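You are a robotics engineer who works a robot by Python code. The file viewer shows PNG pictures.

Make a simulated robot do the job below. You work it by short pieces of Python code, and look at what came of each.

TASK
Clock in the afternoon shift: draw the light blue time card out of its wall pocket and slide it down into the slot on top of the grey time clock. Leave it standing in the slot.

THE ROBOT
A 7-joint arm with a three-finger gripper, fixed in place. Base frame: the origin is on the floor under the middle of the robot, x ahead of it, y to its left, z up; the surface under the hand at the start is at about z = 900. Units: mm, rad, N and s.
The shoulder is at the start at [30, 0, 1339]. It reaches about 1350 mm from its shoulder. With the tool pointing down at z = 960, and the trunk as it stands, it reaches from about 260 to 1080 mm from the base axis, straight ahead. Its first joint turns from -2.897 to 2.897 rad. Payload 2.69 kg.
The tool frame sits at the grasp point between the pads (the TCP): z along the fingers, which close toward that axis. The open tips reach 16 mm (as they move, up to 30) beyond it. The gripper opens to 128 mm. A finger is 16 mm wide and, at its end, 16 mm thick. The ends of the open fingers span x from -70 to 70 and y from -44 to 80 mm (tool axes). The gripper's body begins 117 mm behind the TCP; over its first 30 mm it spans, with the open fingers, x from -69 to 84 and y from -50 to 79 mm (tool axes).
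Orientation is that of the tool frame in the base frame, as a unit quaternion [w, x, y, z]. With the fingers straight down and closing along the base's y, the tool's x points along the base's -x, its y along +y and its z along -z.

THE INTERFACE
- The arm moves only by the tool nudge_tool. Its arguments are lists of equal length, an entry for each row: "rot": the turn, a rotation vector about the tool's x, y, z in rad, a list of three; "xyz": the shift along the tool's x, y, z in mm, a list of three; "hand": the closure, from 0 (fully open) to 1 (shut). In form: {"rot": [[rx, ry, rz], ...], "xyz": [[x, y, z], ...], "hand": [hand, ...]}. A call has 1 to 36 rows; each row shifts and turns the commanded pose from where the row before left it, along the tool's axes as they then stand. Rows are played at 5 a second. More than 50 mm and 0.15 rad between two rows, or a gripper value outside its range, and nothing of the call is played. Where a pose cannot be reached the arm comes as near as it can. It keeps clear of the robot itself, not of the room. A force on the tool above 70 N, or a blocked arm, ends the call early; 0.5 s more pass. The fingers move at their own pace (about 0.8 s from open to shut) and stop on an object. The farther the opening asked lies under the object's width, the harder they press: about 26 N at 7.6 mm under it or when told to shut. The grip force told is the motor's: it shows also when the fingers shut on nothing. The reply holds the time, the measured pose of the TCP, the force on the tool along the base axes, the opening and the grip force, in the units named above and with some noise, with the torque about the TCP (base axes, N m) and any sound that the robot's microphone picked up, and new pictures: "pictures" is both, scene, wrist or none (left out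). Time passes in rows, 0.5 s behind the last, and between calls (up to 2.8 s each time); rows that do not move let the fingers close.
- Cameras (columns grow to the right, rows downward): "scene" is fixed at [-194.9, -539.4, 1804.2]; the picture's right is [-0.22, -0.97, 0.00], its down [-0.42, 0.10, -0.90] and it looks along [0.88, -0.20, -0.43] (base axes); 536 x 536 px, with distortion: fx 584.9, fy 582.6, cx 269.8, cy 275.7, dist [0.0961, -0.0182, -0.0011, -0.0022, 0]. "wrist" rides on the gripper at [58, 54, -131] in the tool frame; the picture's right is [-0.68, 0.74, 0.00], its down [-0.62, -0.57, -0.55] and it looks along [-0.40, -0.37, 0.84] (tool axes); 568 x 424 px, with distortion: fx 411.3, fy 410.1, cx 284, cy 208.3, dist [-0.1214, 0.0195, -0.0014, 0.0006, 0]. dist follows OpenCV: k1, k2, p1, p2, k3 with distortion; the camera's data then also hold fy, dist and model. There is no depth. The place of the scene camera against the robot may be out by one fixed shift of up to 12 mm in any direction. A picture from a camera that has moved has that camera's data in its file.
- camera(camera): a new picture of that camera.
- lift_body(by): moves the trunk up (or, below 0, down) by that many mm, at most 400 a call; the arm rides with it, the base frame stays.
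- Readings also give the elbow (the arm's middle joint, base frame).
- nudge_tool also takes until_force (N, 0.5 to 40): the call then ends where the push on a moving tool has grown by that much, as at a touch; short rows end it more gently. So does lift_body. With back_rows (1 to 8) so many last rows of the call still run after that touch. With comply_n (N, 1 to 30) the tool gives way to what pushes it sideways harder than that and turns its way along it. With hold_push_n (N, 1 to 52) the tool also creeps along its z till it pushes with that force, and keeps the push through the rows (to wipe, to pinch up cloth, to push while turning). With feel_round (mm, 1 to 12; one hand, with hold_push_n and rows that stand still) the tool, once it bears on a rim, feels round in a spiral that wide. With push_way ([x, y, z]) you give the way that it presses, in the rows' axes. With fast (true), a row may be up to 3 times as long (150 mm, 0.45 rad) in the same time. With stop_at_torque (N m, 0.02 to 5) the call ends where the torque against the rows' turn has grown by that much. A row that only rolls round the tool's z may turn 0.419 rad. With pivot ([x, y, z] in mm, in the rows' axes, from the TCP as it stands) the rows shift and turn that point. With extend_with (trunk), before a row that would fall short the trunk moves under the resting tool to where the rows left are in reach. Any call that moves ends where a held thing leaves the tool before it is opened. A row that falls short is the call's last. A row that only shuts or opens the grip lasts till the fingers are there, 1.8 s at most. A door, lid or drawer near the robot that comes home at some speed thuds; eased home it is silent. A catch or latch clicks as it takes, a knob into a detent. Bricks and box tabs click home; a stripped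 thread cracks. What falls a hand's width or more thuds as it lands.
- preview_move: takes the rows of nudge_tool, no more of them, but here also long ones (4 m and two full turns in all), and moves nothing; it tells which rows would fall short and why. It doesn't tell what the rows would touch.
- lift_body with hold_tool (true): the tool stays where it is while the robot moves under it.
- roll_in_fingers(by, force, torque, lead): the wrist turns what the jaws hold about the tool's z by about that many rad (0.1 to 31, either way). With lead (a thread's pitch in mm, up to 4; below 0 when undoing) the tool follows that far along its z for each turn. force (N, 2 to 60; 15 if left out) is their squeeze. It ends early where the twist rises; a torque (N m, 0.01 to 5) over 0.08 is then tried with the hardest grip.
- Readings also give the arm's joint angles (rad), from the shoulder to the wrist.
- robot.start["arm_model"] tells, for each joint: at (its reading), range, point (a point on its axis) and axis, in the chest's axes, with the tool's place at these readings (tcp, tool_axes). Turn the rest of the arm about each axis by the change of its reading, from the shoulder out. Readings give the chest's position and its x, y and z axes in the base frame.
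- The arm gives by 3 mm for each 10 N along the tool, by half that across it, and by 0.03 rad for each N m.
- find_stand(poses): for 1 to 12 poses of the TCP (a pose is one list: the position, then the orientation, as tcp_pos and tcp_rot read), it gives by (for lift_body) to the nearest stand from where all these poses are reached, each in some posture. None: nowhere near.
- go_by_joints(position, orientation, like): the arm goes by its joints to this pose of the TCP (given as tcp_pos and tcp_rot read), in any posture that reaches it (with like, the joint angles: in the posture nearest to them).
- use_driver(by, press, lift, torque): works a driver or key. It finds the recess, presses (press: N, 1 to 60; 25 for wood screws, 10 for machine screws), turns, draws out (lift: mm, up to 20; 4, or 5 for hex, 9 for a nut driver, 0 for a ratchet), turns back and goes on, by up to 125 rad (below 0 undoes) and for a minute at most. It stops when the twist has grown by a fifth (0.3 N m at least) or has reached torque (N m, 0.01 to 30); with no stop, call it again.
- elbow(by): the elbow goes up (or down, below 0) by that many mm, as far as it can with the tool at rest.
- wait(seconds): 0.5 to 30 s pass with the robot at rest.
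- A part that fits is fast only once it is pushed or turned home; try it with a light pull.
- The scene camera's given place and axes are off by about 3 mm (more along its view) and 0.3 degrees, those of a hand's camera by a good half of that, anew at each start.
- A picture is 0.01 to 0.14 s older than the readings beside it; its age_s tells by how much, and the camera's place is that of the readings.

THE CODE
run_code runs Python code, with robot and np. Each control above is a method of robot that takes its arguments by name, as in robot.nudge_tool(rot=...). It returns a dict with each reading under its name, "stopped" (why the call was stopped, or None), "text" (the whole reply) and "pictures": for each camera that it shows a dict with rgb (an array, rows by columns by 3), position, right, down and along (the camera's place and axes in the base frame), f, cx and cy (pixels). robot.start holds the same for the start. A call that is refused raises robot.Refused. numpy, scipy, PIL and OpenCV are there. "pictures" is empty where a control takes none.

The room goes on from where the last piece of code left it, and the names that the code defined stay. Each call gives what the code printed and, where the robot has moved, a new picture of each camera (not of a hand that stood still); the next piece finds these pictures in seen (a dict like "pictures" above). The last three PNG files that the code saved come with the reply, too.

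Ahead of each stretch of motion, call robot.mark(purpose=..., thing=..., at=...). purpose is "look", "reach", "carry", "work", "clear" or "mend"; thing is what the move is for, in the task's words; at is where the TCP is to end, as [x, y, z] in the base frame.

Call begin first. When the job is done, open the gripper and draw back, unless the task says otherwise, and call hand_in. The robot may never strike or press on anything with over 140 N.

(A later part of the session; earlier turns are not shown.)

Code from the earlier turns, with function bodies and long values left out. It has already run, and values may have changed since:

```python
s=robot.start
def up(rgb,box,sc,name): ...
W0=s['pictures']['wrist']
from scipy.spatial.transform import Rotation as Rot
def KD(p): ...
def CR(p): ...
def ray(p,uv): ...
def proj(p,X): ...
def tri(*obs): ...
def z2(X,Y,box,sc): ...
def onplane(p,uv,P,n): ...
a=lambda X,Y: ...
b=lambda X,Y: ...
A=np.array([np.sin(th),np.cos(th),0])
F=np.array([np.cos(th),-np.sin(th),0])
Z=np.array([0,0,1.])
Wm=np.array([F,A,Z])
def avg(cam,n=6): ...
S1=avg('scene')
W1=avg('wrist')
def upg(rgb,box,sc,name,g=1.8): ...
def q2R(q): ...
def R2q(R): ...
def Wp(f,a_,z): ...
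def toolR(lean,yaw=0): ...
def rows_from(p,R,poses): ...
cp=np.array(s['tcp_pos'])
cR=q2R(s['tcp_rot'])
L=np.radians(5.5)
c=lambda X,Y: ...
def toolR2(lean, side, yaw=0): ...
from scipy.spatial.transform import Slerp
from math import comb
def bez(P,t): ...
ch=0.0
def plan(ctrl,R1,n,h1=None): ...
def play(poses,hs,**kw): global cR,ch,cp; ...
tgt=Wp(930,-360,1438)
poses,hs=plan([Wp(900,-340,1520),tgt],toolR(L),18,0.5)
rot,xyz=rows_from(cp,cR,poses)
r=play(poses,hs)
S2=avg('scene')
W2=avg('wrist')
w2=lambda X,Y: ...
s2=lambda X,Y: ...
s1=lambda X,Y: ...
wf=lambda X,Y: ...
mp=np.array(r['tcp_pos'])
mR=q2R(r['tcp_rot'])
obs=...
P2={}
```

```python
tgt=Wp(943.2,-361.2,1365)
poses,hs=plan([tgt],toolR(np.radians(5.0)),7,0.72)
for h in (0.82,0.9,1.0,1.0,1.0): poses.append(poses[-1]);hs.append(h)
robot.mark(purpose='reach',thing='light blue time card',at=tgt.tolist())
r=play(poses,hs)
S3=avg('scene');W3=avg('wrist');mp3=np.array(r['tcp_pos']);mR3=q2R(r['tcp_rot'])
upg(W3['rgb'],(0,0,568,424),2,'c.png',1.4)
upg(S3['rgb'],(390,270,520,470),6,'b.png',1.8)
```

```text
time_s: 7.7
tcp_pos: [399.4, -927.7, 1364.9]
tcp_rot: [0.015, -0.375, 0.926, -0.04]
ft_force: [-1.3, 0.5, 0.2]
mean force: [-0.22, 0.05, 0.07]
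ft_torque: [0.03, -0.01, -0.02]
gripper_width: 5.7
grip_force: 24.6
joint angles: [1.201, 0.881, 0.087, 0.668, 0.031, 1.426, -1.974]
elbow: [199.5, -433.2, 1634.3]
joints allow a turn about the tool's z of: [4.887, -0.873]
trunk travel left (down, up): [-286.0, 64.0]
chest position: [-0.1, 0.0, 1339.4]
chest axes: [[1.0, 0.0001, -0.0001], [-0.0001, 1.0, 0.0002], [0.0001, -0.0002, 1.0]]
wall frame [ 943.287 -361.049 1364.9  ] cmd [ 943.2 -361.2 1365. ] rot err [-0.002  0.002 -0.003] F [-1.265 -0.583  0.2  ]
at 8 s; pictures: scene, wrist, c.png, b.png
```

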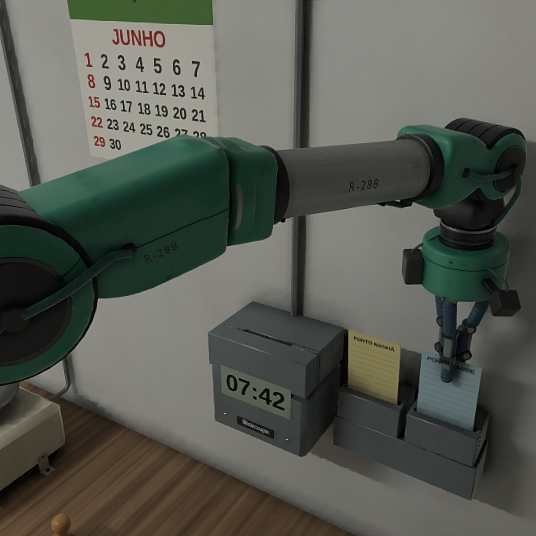

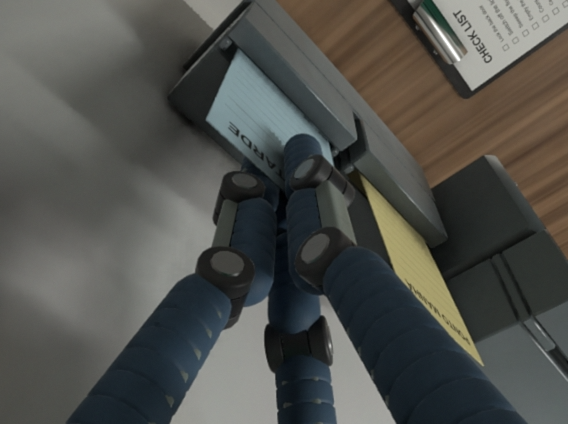

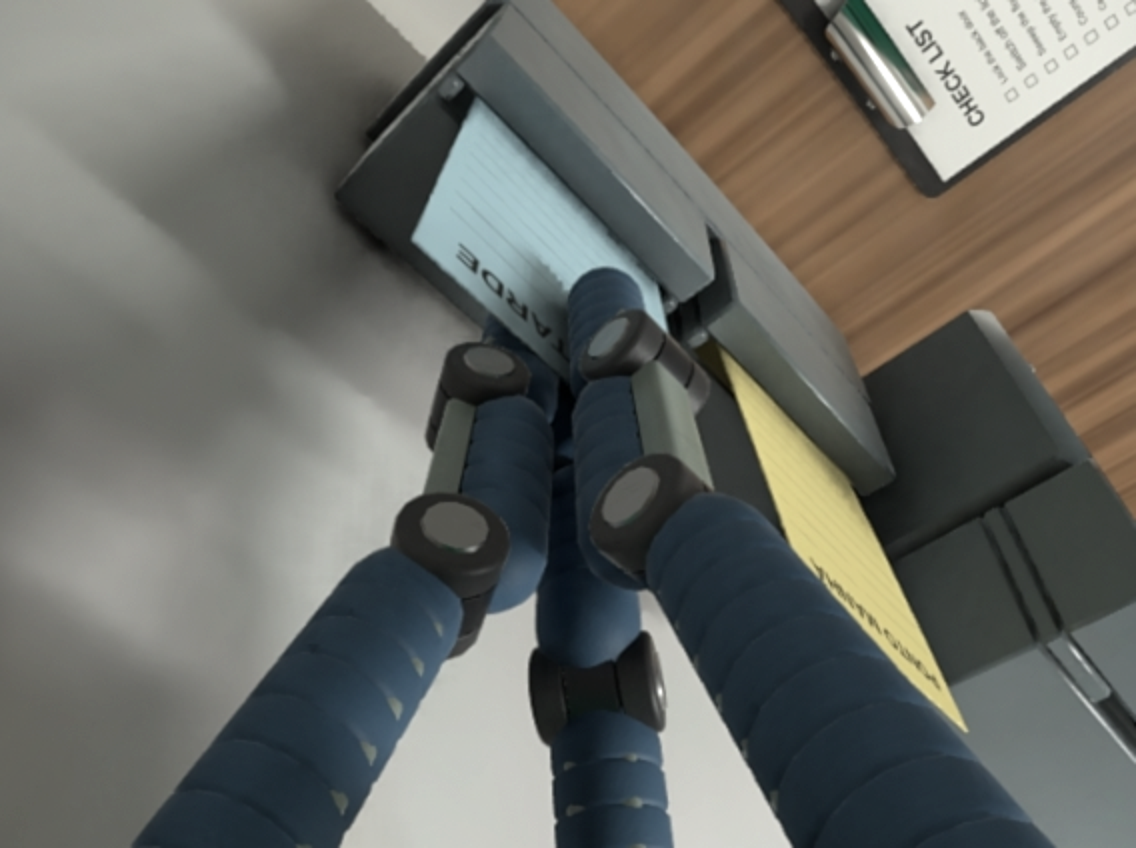

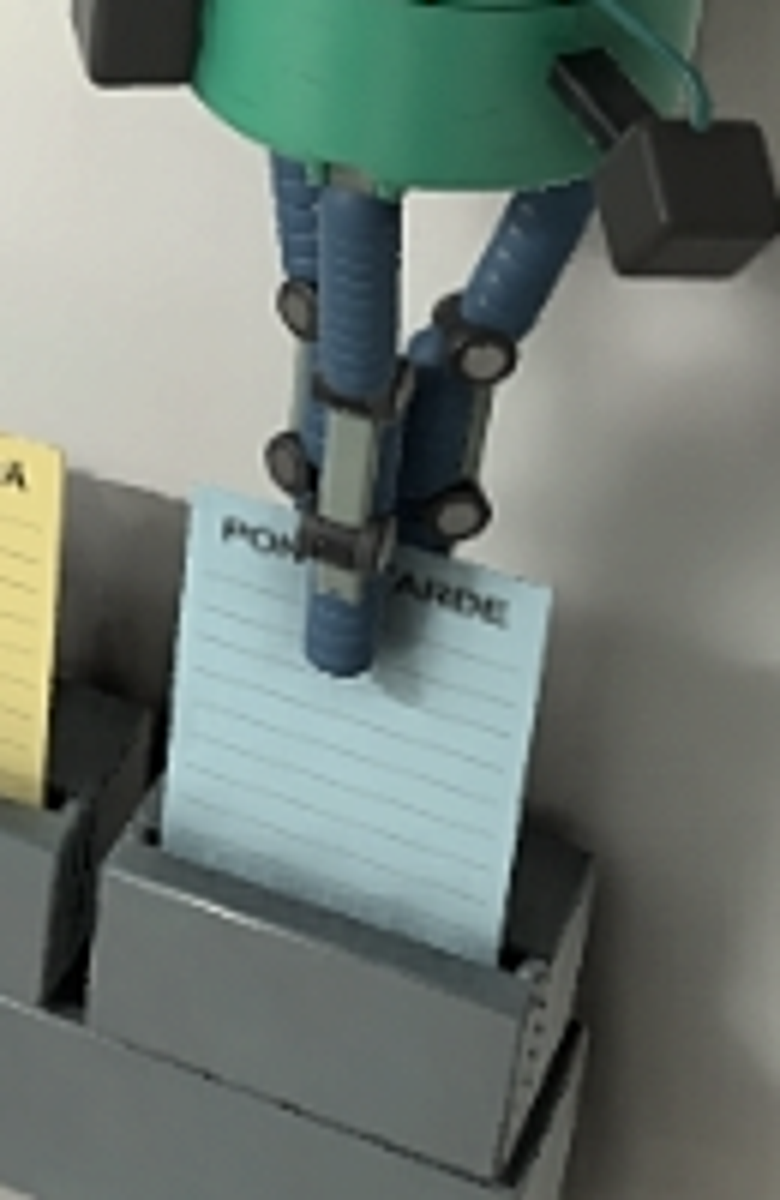

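```python
tgt=cp-100*cR[:,2]+0.7*F
poses,hs=plan([tgt],cR,9,1.0)
rot,xyz=rows_from(cp,cR,poses);print(robot.preview_move(rot=rot,xyz=xyz,hand=hs)['text'])
robot.mark(purpose='carry',thing='light blue time card',at=tgt.tolist())
r=play(poses,hs)
S4=avg('scene');W4=avg('wrist');mp4=np.array(r['tcp_pos']);mR4=q2R(r['tcp_rot'])
upg(W4['rgb'],(175,20,375,210),6,'c.png',1.4)
upg(S4['rgb'],(390,270,520,470),6,'b.png',1.8)
```

```text
every row is in reach
time_s: 10.0
tcp_pos: [394.2, -923.7, 1463.5]
tcp_rot: [0.015, -0.375, 0.926, -0.04]
ft_force: [-0.2, -0.2, -0.1]
ft_torque: [0.02, -0.01, 0.0]
gripper_width: 5.7
grip_force: 24.5
joint angles: [1.204, 0.955, -0.026, 0.503, 0.031, 1.634, -1.97]
elbow: [199.3, -440.1, 1626.2]
joints allow a turn about the tool's z of: [4.887, -0.873]
trunk travel left (down, up): [-286.0, 64.0]
chest position: [-0.1, -0.1, 1339.4]
chest axes: [[1.0, 0.0001, -0.0001], [-0.0001, 1.0, 0.0003], [0.0001, -0.0003, 1.0]]
wall frame [ 936.794 -361.984 1463.5  ] cmd [ 935.184 -361.2   1464.619] rot err [-0.002  0.002 -0.003] F [ 0.004 -0.283 -0.1  ]
at 10 s; pictures: scene, wrist, c.png, b.png
```

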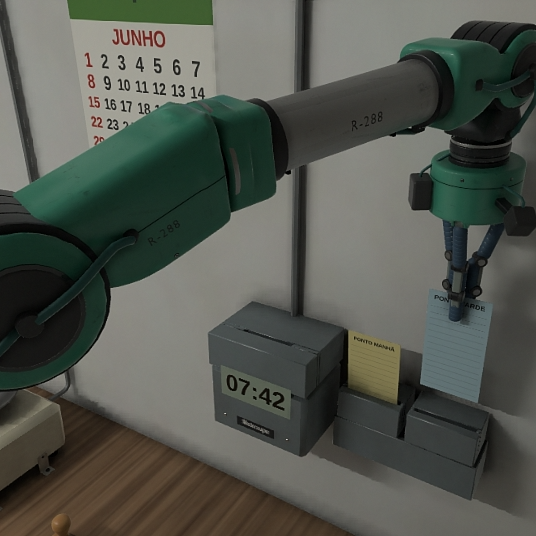

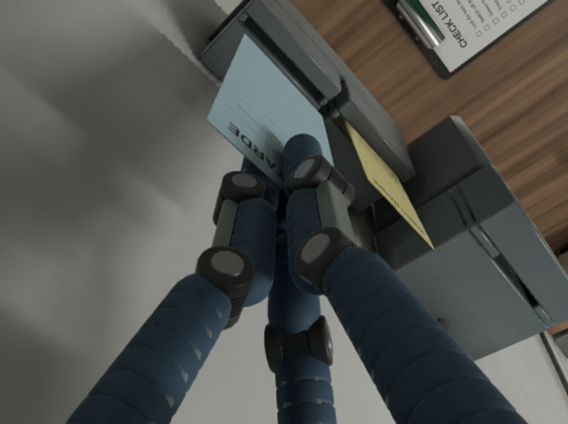

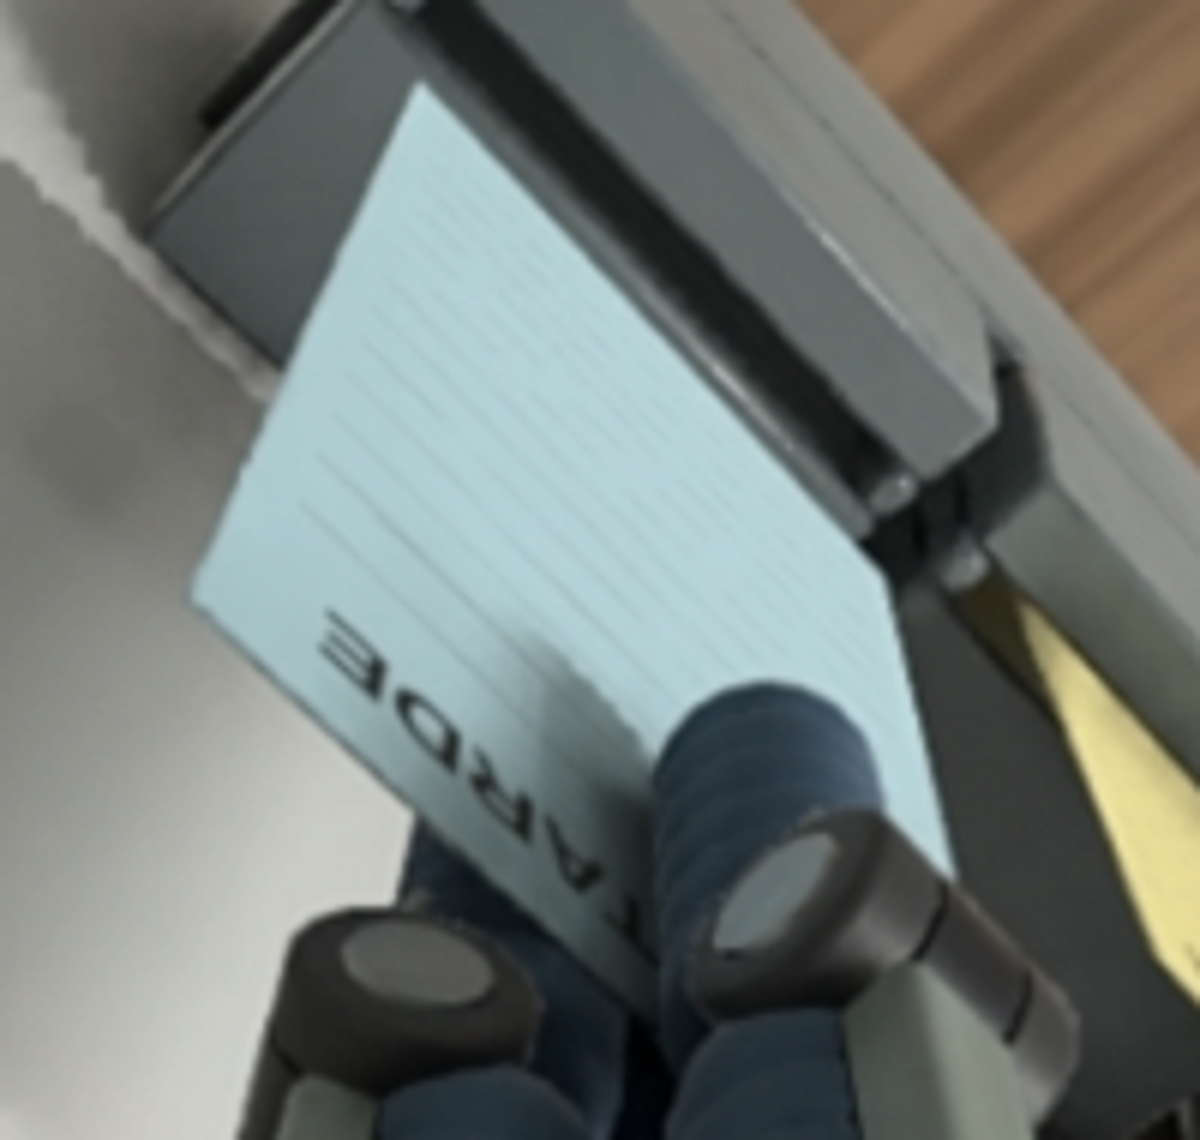

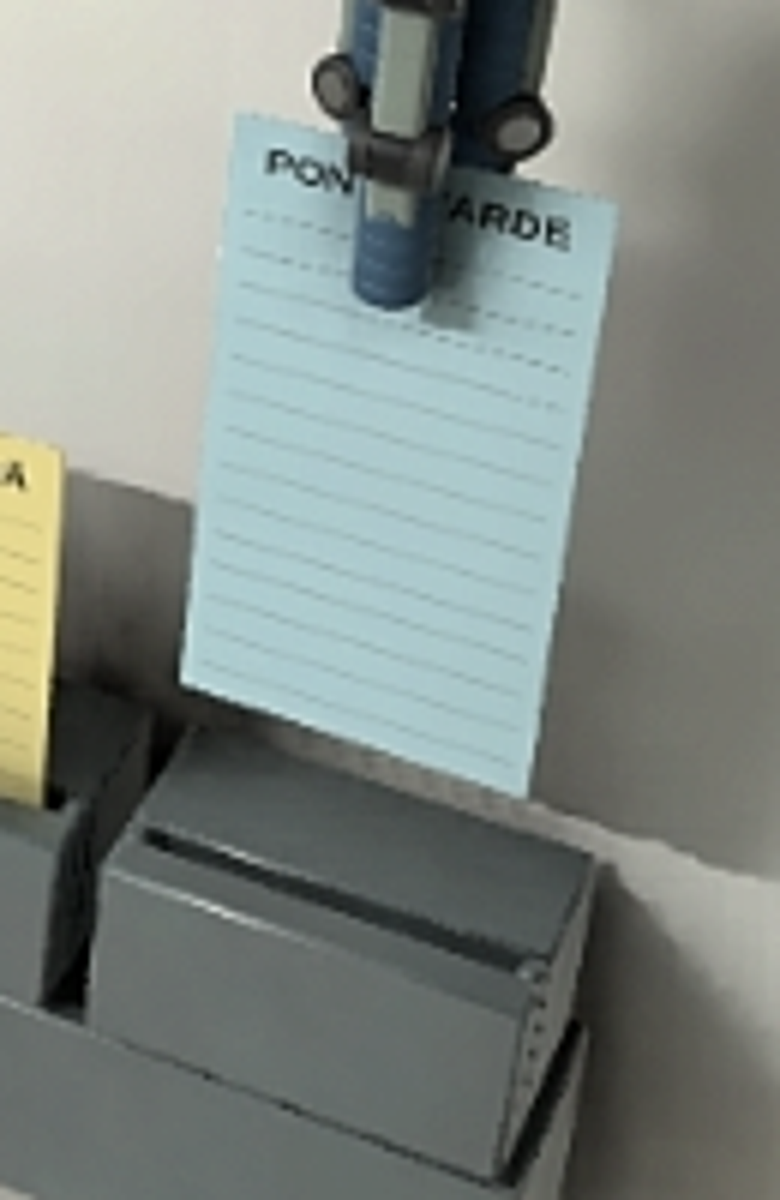

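```python
w4=lambda X,Y:z2(X,Y,(175,20),6);s4=lambda X,Y:z2(X,Y,(390,270),6)
rr=robot.camera(camera='wrist');print(rr['text']); print(mR4.T@(W4['position']-mp4),mR3.T@(W3['position']-mp3),q2R(s['tcp_rot']).T@(W1['position']-s['tcp_pos']))
obs4={'TR':[(S4,s4(619,202)),(W4,w4(190,597))],'BL':[(S4,s4(180,684)),(W4,w4(886,576))],'BR':[(S4,s4(527,799)),(W4,w4(421,78))]}
C={}
for k,o in obs4.items():
    X,e=tri(*o);C[k]=mR4.T@(X-mp4);print(k,Wm@X,e,'tool',C[k])
upg(W4['rgb'],(420,160,568,340),7,'c.png',1.8)
upg(W3['rgb'],(468,230,568,400),7,'b.png',1.8)
```

```text
taken
[  58.403   55.029 -131.446] [  57.481   54.841 -131.332] [  58.6   55.1 -131.2]
TR [ 934.714 -400.416 1463.698] [0.9, 0.9] tool [38.437  1.962 -0.282]
BL [ 947.917 -321.362 1304.771] [0.6, 0.6] tool [-41.003   2.562 158.999]
BR [ 947.557 -401.552 1305.869] [1.0, 1.0] tool [ 39.189   2.632 158.07 ]
at 10 s; pictures: c.png, b.png
```

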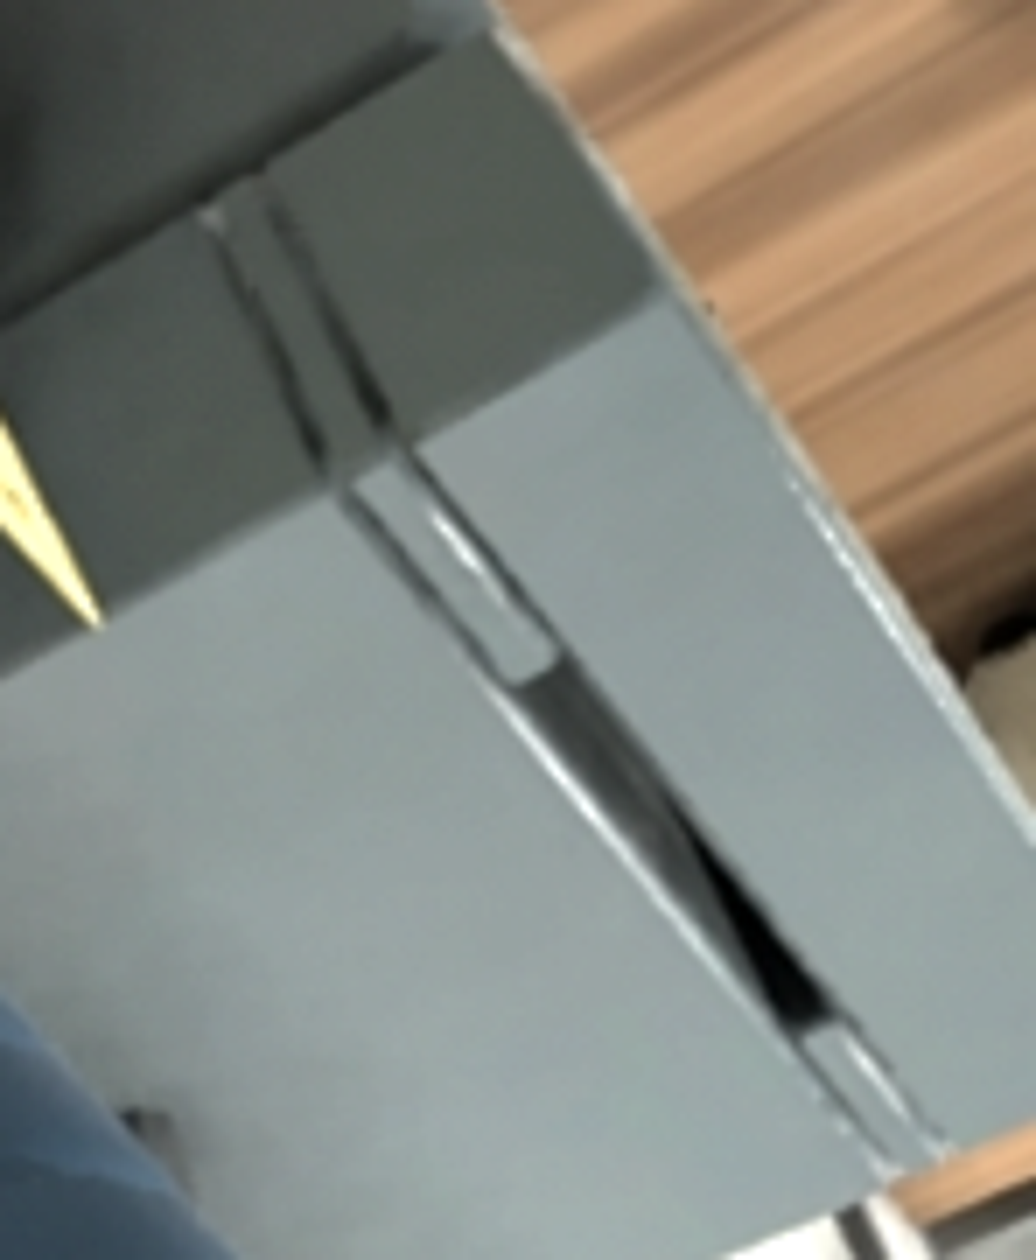

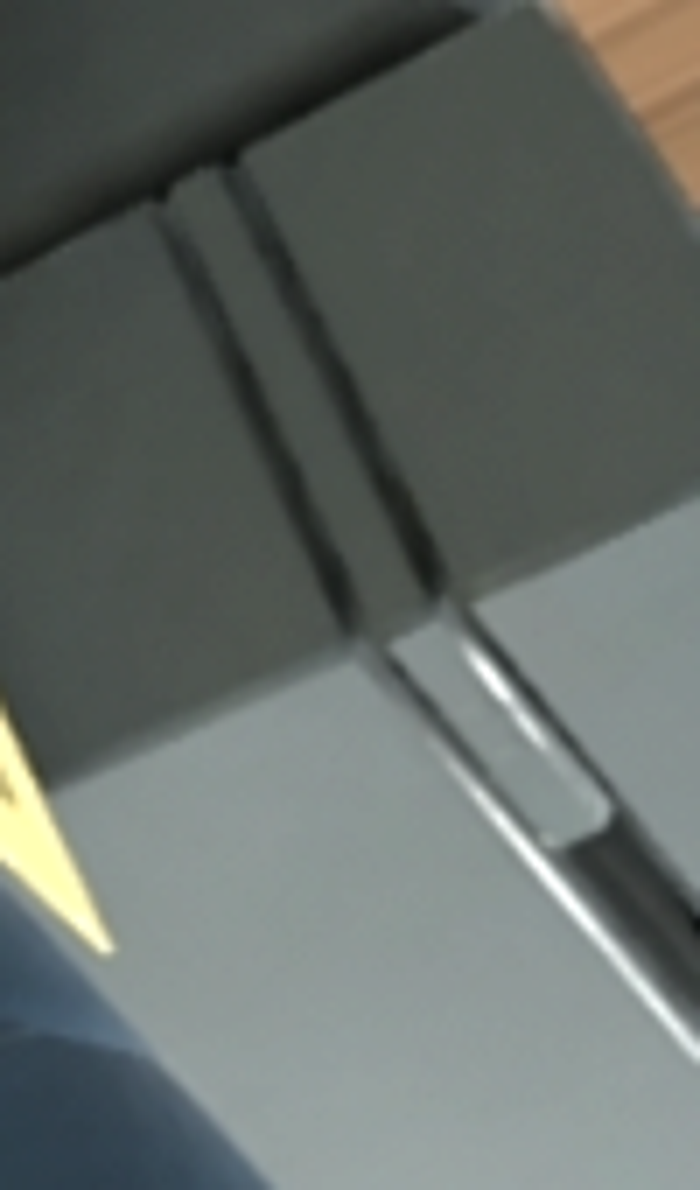

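```python
k4=lambda X,Y:z2(X,Y,(420,160),7);k3=lambda X,Y:z2(X,Y,(468,230),7);k1=lambda X,Y:z2(X,Y,(90,225),7)
oR=[(W4,k4(538,678)),(W3,k3(585,842)),(W1,k1(416,298)),(S1,c(738,400))]
oL=[(W4,k4(818,1028)),(W1,k1(912,317)),(S1,c(355,277))]
for o in (oR,oL):
    X,e=tri(*o);print(Wm@X,e);X,e=tri(*o[:-1]);print('  wrist only',Wm@X,e)
for uv in [(565,660),(510,695),(838,1017),(795,1040),(403,445),(340,488),(945,1150),(885,1178)]:print(Wm@onplane(W4,k4(*uv),Z*1324,Z))
print('yTL',Wm@tri((W4,k4(104,634)),(W3,k3(114,958)),(W0,b(318,605)))[0])
```

```text
[ 909.716 -131.056 1326.894] [0.3, 1.3, 0.4, 1.4]
  wrist only [ 909.745 -130.83  1327.415] [0.8, 0.7, 0.2]
[ 908.435  -42.418 1326.21 ] [0.9, 0.7, 1.4]
  wrist only [ 908.198  -41.993 1327.091] [0.2, 0.2]
[ 906.253 -128.884 1324.   ]
[ 914.251 -127.868 1324.   ]
[ 905.363  -38.15  1324.   ]
[ 912.04   -37.487 1324.   ]
[ 906.144 -173.735 1324.   ]
[ 914.96  -172.673 1324.   ]
[ 904.121    3.036 1324.   ]
[ 913.585    3.388 1324.   ]
yTL [ 935.421 -210.847 1367.561]
at 10 s; pictures: none, as the robot has not moved
```

```python
tgt=Wp(911.3,-87.3,1498)
R1=toolR(0,0.006)
ctrl=[Wp(880,-365,1515),Wp(880,-310,1545),Wp(911,-87,1545),tgt]
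poses,hs=plan(ctrl,R1,16,1.0)
g=np.array([[x,2.1,z] for x in np.linspace(-41,39,17) for z in np.linspace(0,159,17)])
yel=np.array([[937+(1367-z)*0.096,a_,z] for a_ in np.linspace(-291,-211,17) for z in np.linspace(1257,1367,23)])
from scipy.spatial.distance import cdist
for p,R in poses:
    X=(p+g@R.T)@Wm.T
    dcl=np.linalg.norm(np.maximum(0,np.maximum(np.array([870,-176,1150])-X,X-np.array([1002,5,1327]))),axis=1).min()
    print(Wm@p,cdist(X,yel).min().round(1),dcl.round(1),np.linalg.norm(p-280*R[:,2]-[30,0,1339.4]).round())
rot,xyz=rows_from(cp,cR,poses);print(np.linalg.norm(xyz,axis=1).max(),robot.preview_move(rot=rot,xyz=xyz,hand=hs)['text'])
```

```text
[ 932.847 -361.322 1466.774] 29.4 144.3 1049.0
[ 926.055 -361.146 1473.295] 29.5 144.1 1046.0
[ 915.702 -358.535 1484.203] 30.0 141.5 1042.0
[ 904.433 -348.934 1498.294] 30.2 132.5 1036.0
[ 896.514 -329.358 1511.529] 32.9 115.3 1030.0
[ 893.038 -302.722 1521.214] 36.8 92.7 1024.0
[ 892.634 -272.344 1527.539] 38.2 69.3 1020.0
[ 894.115 -240.289 1531.099] 38.3 50.8 1016.0
[ 896.7   -208.124 1532.297] 37.2 46.3 1013.0
[ 899.838 -177.247 1531.382] 35.2 45.4 1011.0
[ 903.109 -148.965 1528.514] 40.1 42.5 1009.0
[ 906.173 -124.53  1523.788] 56.6 37.8 1007.0
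[ 908.737 -105.204 1517.25 ] 72.8 31.2 1005.0
[ 910.507  -92.487 1509.072] 84.3 23.1 1002.0
[ 911.226  -87.668 1501.151] 88.8 15.1 1000.0
[ 911.3  -87.3 1498. ] 89.1 12.0 998.0
32.290400008435284 every row is in reach
at 10 s; pictures: scene, wrist
```

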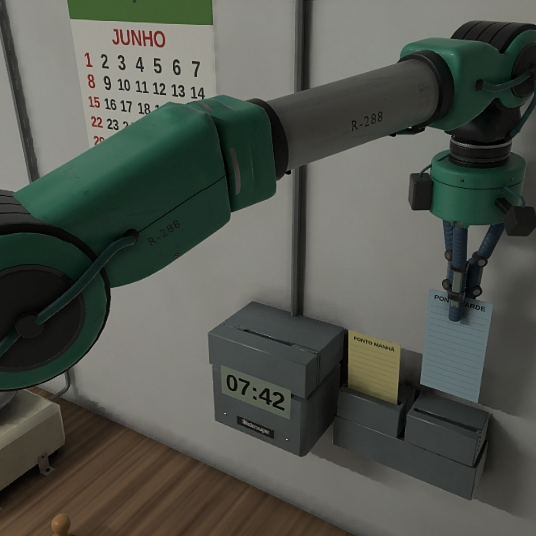

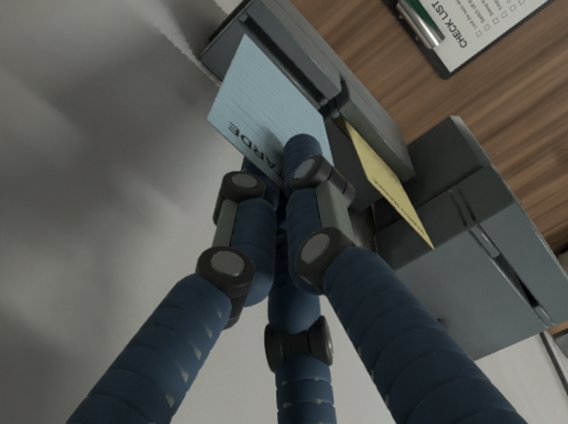

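```python
tgt=Wp(911.3,-87.3,1496)
ctrl=[Wp(875,-365,1505),Wp(875,-310,1522),Wp(911,-87,1520),tgt]
poses,hs=plan(ctrl,R1,15,1.0)
ok=True
for p,R in poses:
    X=(p+g@R.T)@Wm.T
    dcl=np.linalg.norm(np.maximum(0,np.maximum(np.array([870,-176,1150])-X,X-np.array([1002,5,1327]))),axis=1).min()
    dy=cdist(X,yel).min();print(round(dy),round(dcl),end=' | ');ok&=dy>25 and dcl>9
assert ok
robot.mark(purpose='carry',thing='light blue time card',at=tgt.tolist())
r=play(poses,hs)
S5=avg('scene');W5=avg('wrist');mp5=np.array(r['tcp_pos']);mR5=q2R(r['tcp_rot'])
upg(W5['rgb'],(200,0,380,160),7,'c.png',1.4)
upg(S5['rgb'],(200,220,350,380),7,'b.png',1.8)
```

```text
29 144 | 30 144 | 32 140 | 34 127 | 39 104 | 42 76 | 42 48 | 41 29 | 38 28 | 37 27 | 50 25 | 66 22 | 80 18 | 88 13 | 89 10 | time_s: 13.4
tcp_pos: [572.6, -713.7, 1496.5]
tcp_rot: [0.001, -0.381, 0.925, -0.002]
ft_force: [-0.4, -0.1, 0.7]
ft_torque: [0.01, 0.01, 0.02]
gripper_width: 5.7
grip_force: 24.3
joint angles: [0.922, 0.656, 0.087, 0.826, 0.002, 1.571, -1.703]
elbow: [264.2, -307.0, 1729.6]
joints allow a turn about the tool's z of: [4.712, -1.222]
trunk travel left (down, up): [-286.0, 64.0]
chest position: [-0.2, 0.3, 1339.4]
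chest axes: [[1.0, 0.0001, 0.0], [-0.0001, 1.0, 0.0], [0.0, 0.0, 1.0]]
wall frame [ 910.798  -87.666 1496.5  ] cmd [ 911.3  -87.3 1496. ] rot err [ 0.    -0.004  0.003] F [-0.207 -0.356  0.7  ]
at 13 s; pictures: scene, wrist, c.png, b.png
```

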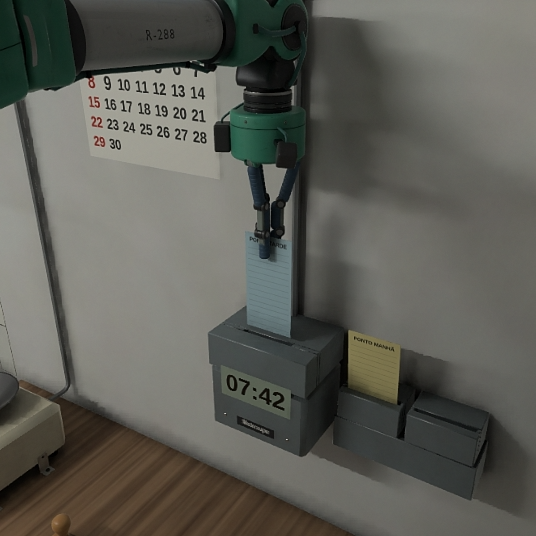

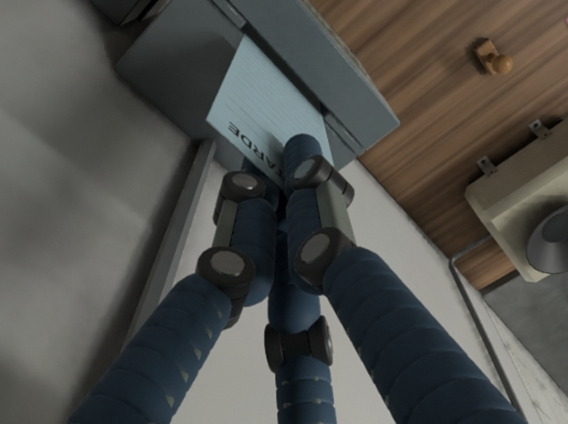

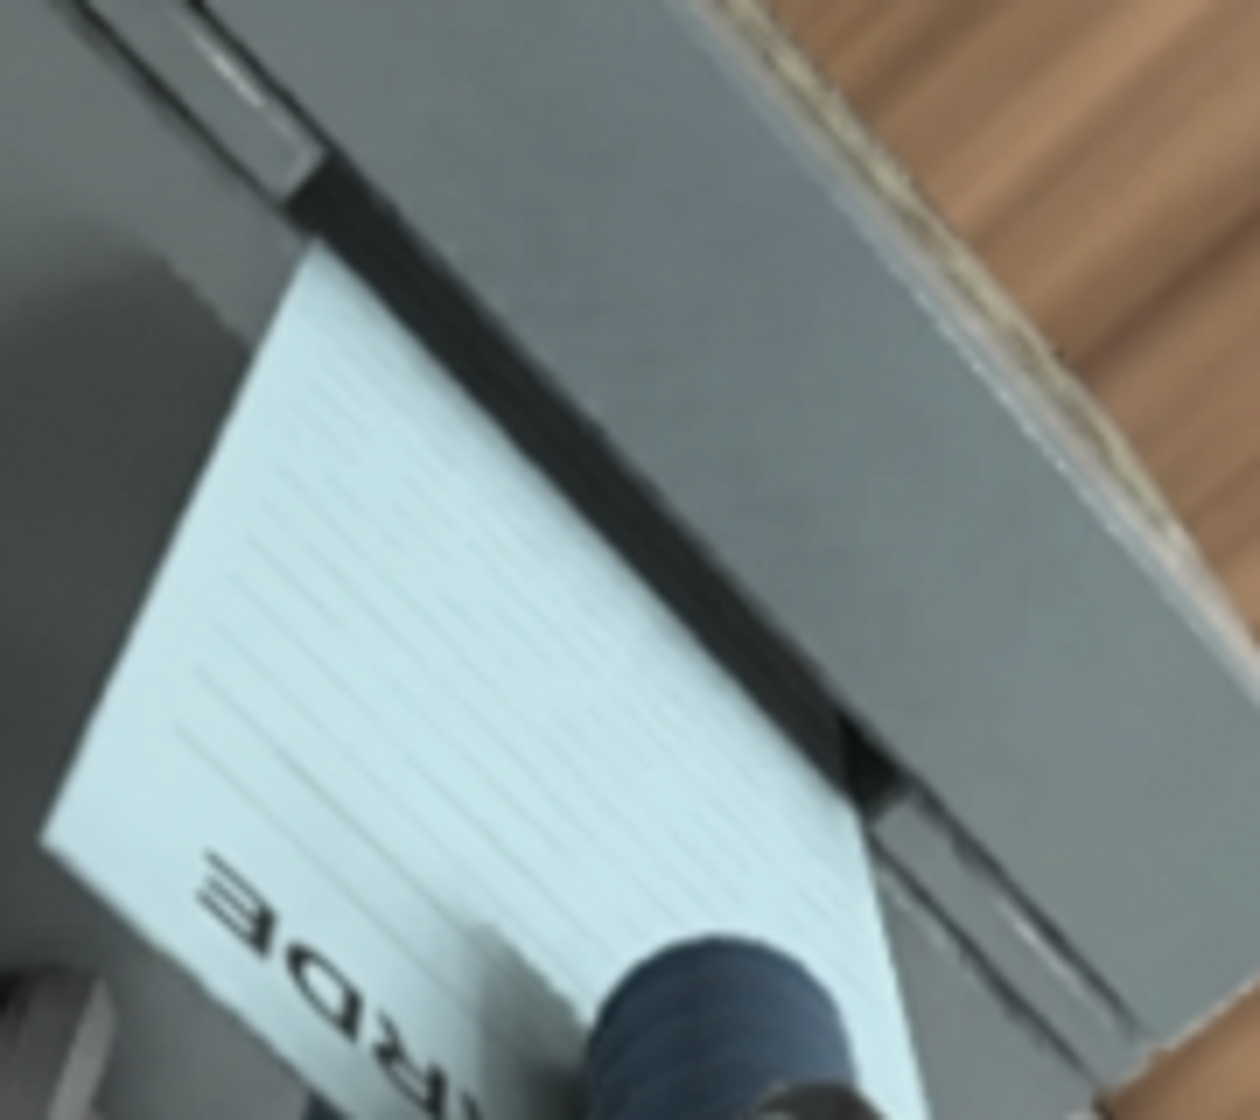

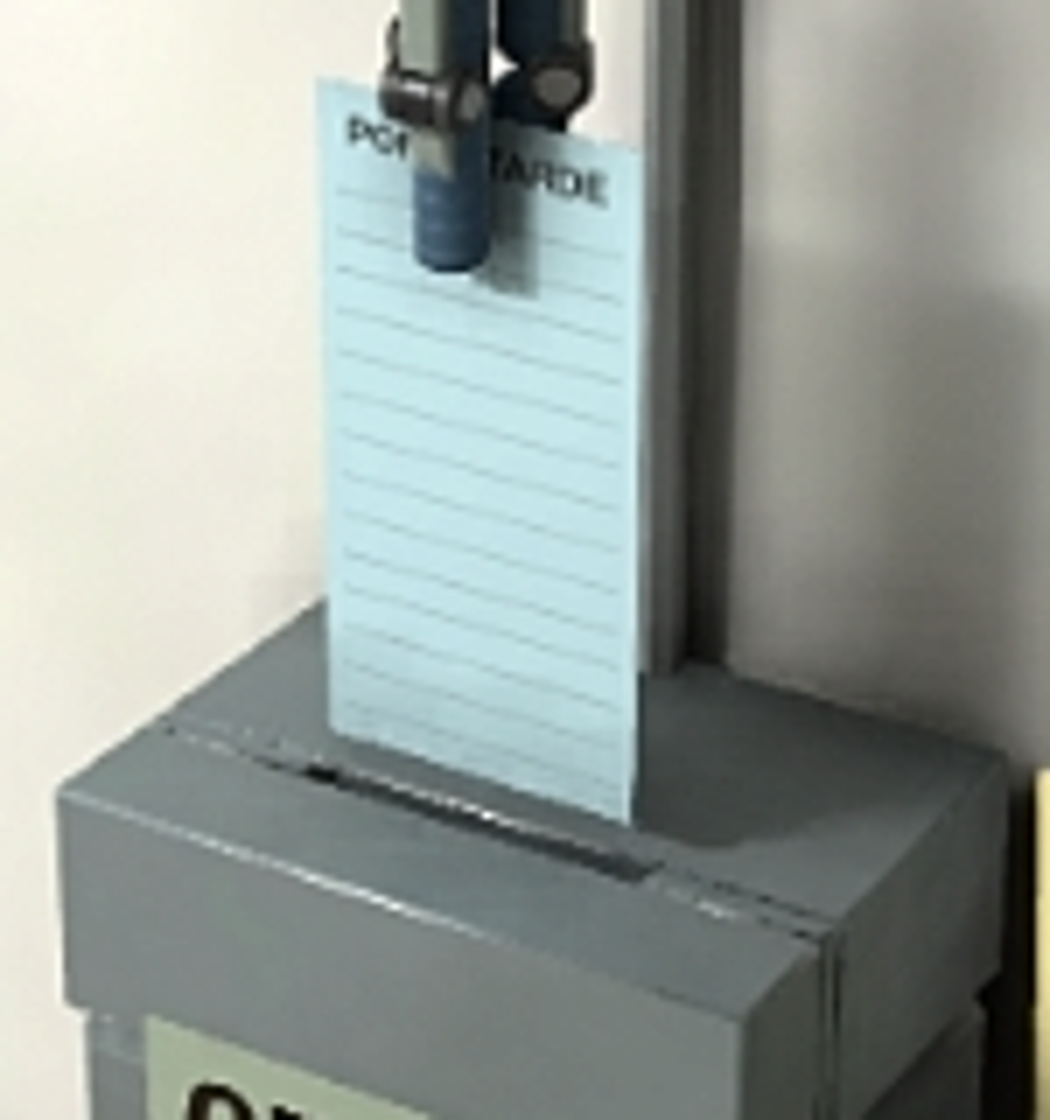

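```python
w5=lambda X,Y:z2(X,Y,(200,0),7);s5=lambda X,Y:z2(X,Y,(200,220),7)
for k,o in {'cBL':[(S5,s5(331,728)),(W5,w5(860,812))],'cBR':[(S5,s5(633,826)),(W5,w5(316,233))],'cTR':[(S5,s5(642,151)),(W5,w5(41,836))],
 'sR':[(S5,s5(648,872)),(W5,w5(308,178))],'sL':[(S5,s5(310,768)),(W5,w5(890,808))]}.items():
    X,e=tri(*o);print(k,Wm@X,e,mR5.T@(X-mp5))
for uv in [(332,152),(282,206),(914,786),(868,836),(195,0),(72,0),(1140,1035),(1098,1085)]:print(Wm@onplane(W5,w5(*uv),Z*1325.5,Z))
```

```text
cBL [ 909.223  -47.29  1336.644] [1.1, 1.1] [-40.336   1.911 159.862]
cBR [ 910.417 -127.175 1336.136] [0.5, 0.5] [ 39.556   1.465 160.347]
cTR [ 910.48  -126.835 1494.905] [0.2, 0.2] [39.165  0.69   1.579]
sR [ 909.384 -131.214 1326.269] [1.0, 1.0] [ 43.589   2.579 170.207]
sL [ 908.699  -41.405 1324.539] [1.2, 1.2] [-46.223   2.434 171.967]
[ 905.518 -130.515 1325.5  ]
[ 912.781 -130.179 1325.5  ]
[ 904.454  -40.808 1325.5  ]
[ 911.887  -39.652 1325.5  ]
[ 905.356 -149.631 1325.5  ]
[ 914.063 -157.763 1325.5  ]
[ 903.737   -0.043 1325.5  ]
[ 911.197    1.87  1325.5  ]
at 13 s; pictures: none, as the robot has not moved
```

```python
zt=onplane(W3,k3(400,632),A*-176,A)[2];zb=onplane(W3,k3(195,175),A*-176,A)[2];print(zt,zb)
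dep=float(np.clip(zt-zb,45,62))
steps=[3]+[5]*int((11+dep-6-3)//5)+[3]+[1.5]*14
poses=[];p=cp.copy();R=cR
for i,d in enumerate(steps):
    p=p-Z*d+((-1.0*F+1.1*A)/2 if i<2 else 0);poses.append((p,R))
robot.mark(purpose='work',thing='light blue time card into the slot of the time clock',at=(cp-1.0*F+1.1*A-Z*(11+dep)).tolist())
r=play(poses,[1.0]*len(poses),until_force=3.0)
S6=avg('scene');W6=avg('wrist');mp6=np.array(r['tcp_pos']);mR6=q2R(r['tcp_rot'])
upg(W6['rgb'],(200,0,380,160),7,'c.png',1.4)
upg(S6['rgb'],(200,220,350,380),7,'b.png',1.8)
```

```text
1328.5243470149 1269.0434128654786
time_s: 17.8
tcp_pos: [572.2, -712.3, 1425.7]
tcp_rot: [0.001, -0.381, 0.925, -0.003]
ft_force: [0.6, -0.4, 2.2]
ft_torque: [-0.05, 0.03, 0.02]
gripper_width: 5.7
grip_force: 24.6
joint angles: [0.92, 0.614, 0.159, 0.932, 0.002, 1.431, -1.703]
elbow: [262.3, -304.1, 1725.8]
joints allow a turn about the tool's z of: [4.712, -1.222]
trunk travel left (down, up): [-286.0, 64.0]
chest position: [-0.1, 0.3, 1339.4]
chest axes: [[1.0, 0.0001, -0.0001], [-0.0001, 1.0, 0.0], [0.0001, 0.0, 1.0]]
stopped in row 19: the force on the tool changed by as much as was asked; the commanded pose now lies on the row's line, as far along as the tool got
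wall frame [ 909.516  -86.975 1425.7  ] cmd [ 910.3  -86.2 1409. ] rot err [-0.    -0.006  0.003] F [0.705 0.151 2.2  ]
at 18 s; pictures: scene, wrist, c.png, b.png
```

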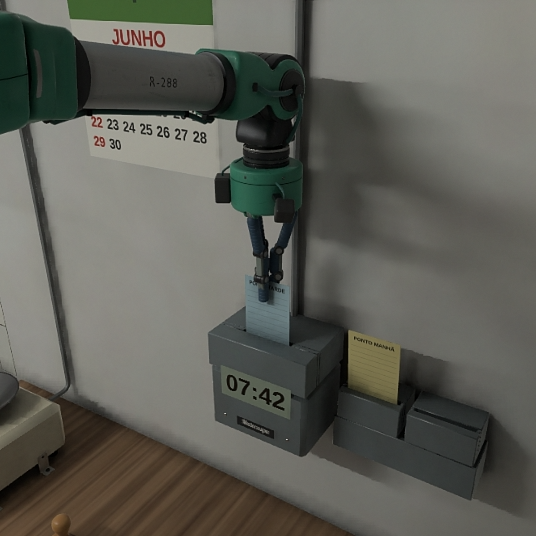

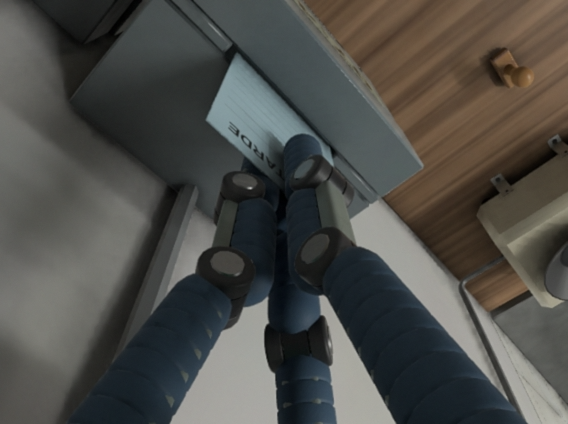

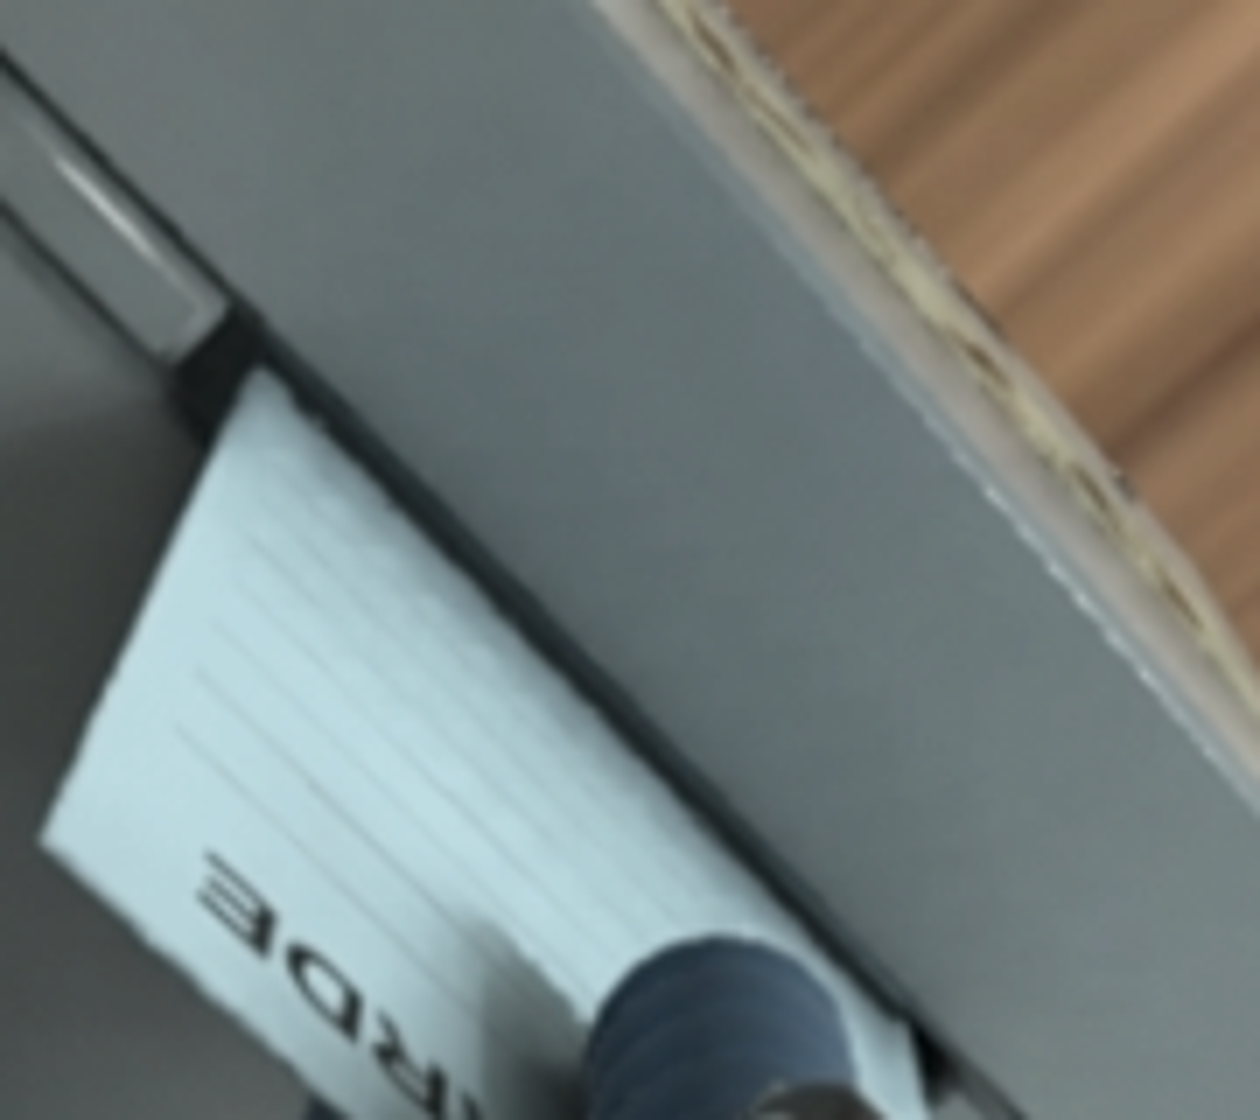

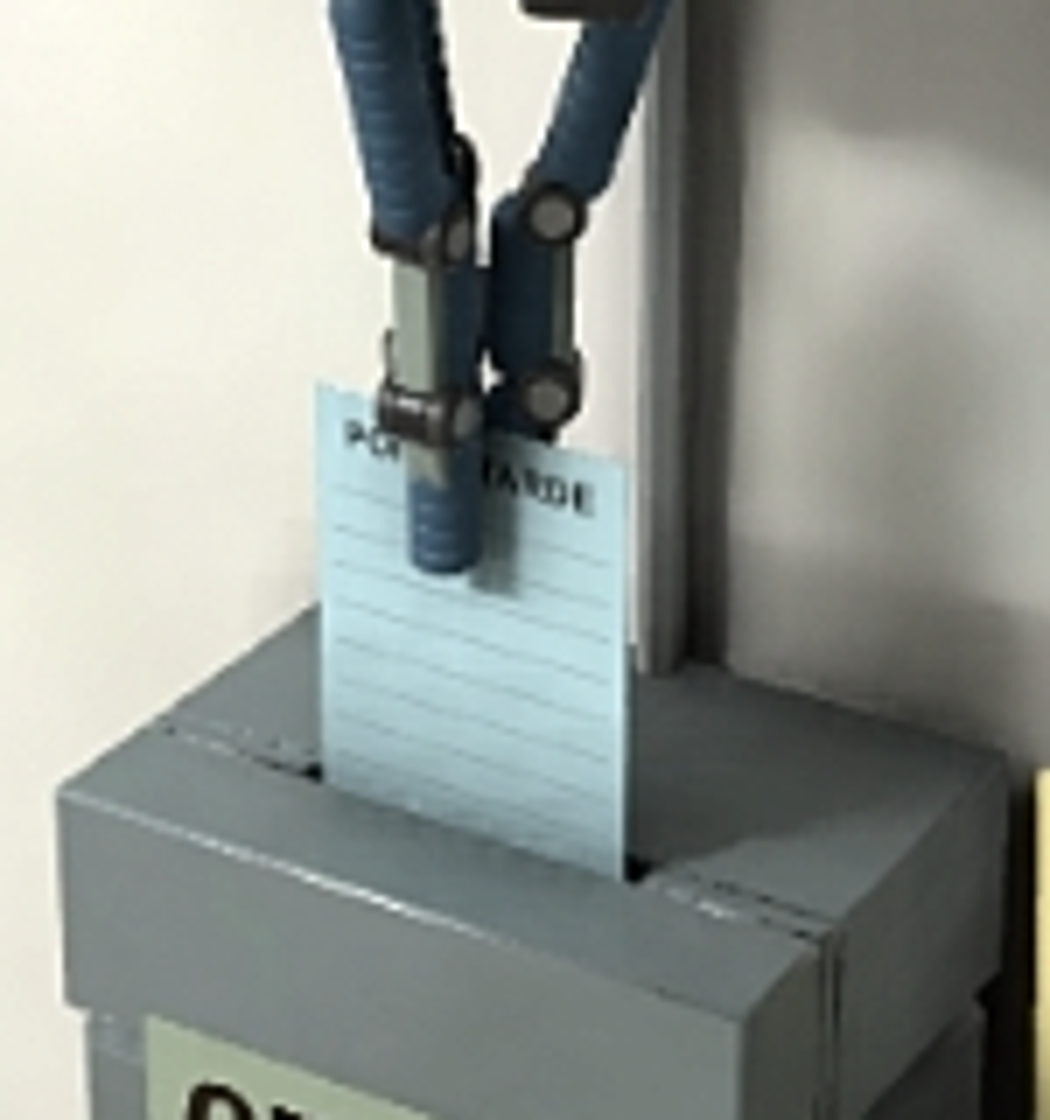

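```python
tgt=cp+Z*85-F*45
p2,h2=plan([cp+Z*75,tgt],cR,9,0.0)
poses=[(cp,cR)]*3+p2
hs=[0.85,0.7,0.55]+[0.42,0.3,0.2,0.1,0.05,0,0,0,0]
robot.mark(purpose='clear',thing='light blue time card',at=tgt.tolist())
r=play(poses,hs)
S7=avg('scene');W7=avg('wrist')
upg(S7['rgb'],(190,200,510,510),4,'b.png',1.8)
upg(W7['rgb'],(0,0,568,424),2,'c.png',1.4)
```

```text
time_s: 21.4
tcp_pos: [540.5, -680.6, 1508.3]
tcp_rot: [0.001, -0.382, 0.924, -0.002]
ft_force: [0.8, -0.6, 0.4]
ft_torque: [0.06, -0.01, 0.0]
gripper_width: 127.7
grip_force: 0.0
joint angles: [0.927, 0.513, 0.136, 0.974, 0.0, 1.511, -1.71]
elbow: [230.0, -270.6, 1769.9]
joints allow a turn about the tool's z of: [4.712, -1.222]
trunk travel left (down, up): [-286.0, 64.0]
chest position: [-0.2, -0.1, 1339.4]
chest axes: [[1.0, 0.0001, 0.0], [-0.0001, 1.0, 0.0003], [0.0, -0.0003, 1.0]]
wall frame [ 864.689  -87.572 1508.3  ] cmd [ 864.516  -86.975 1510.7  ] rot err [0.001 0.002 0.003] F [0.988 0.155 0.4  ]
at 21 s; pictures: scene, wrist, b.png, c.png
```

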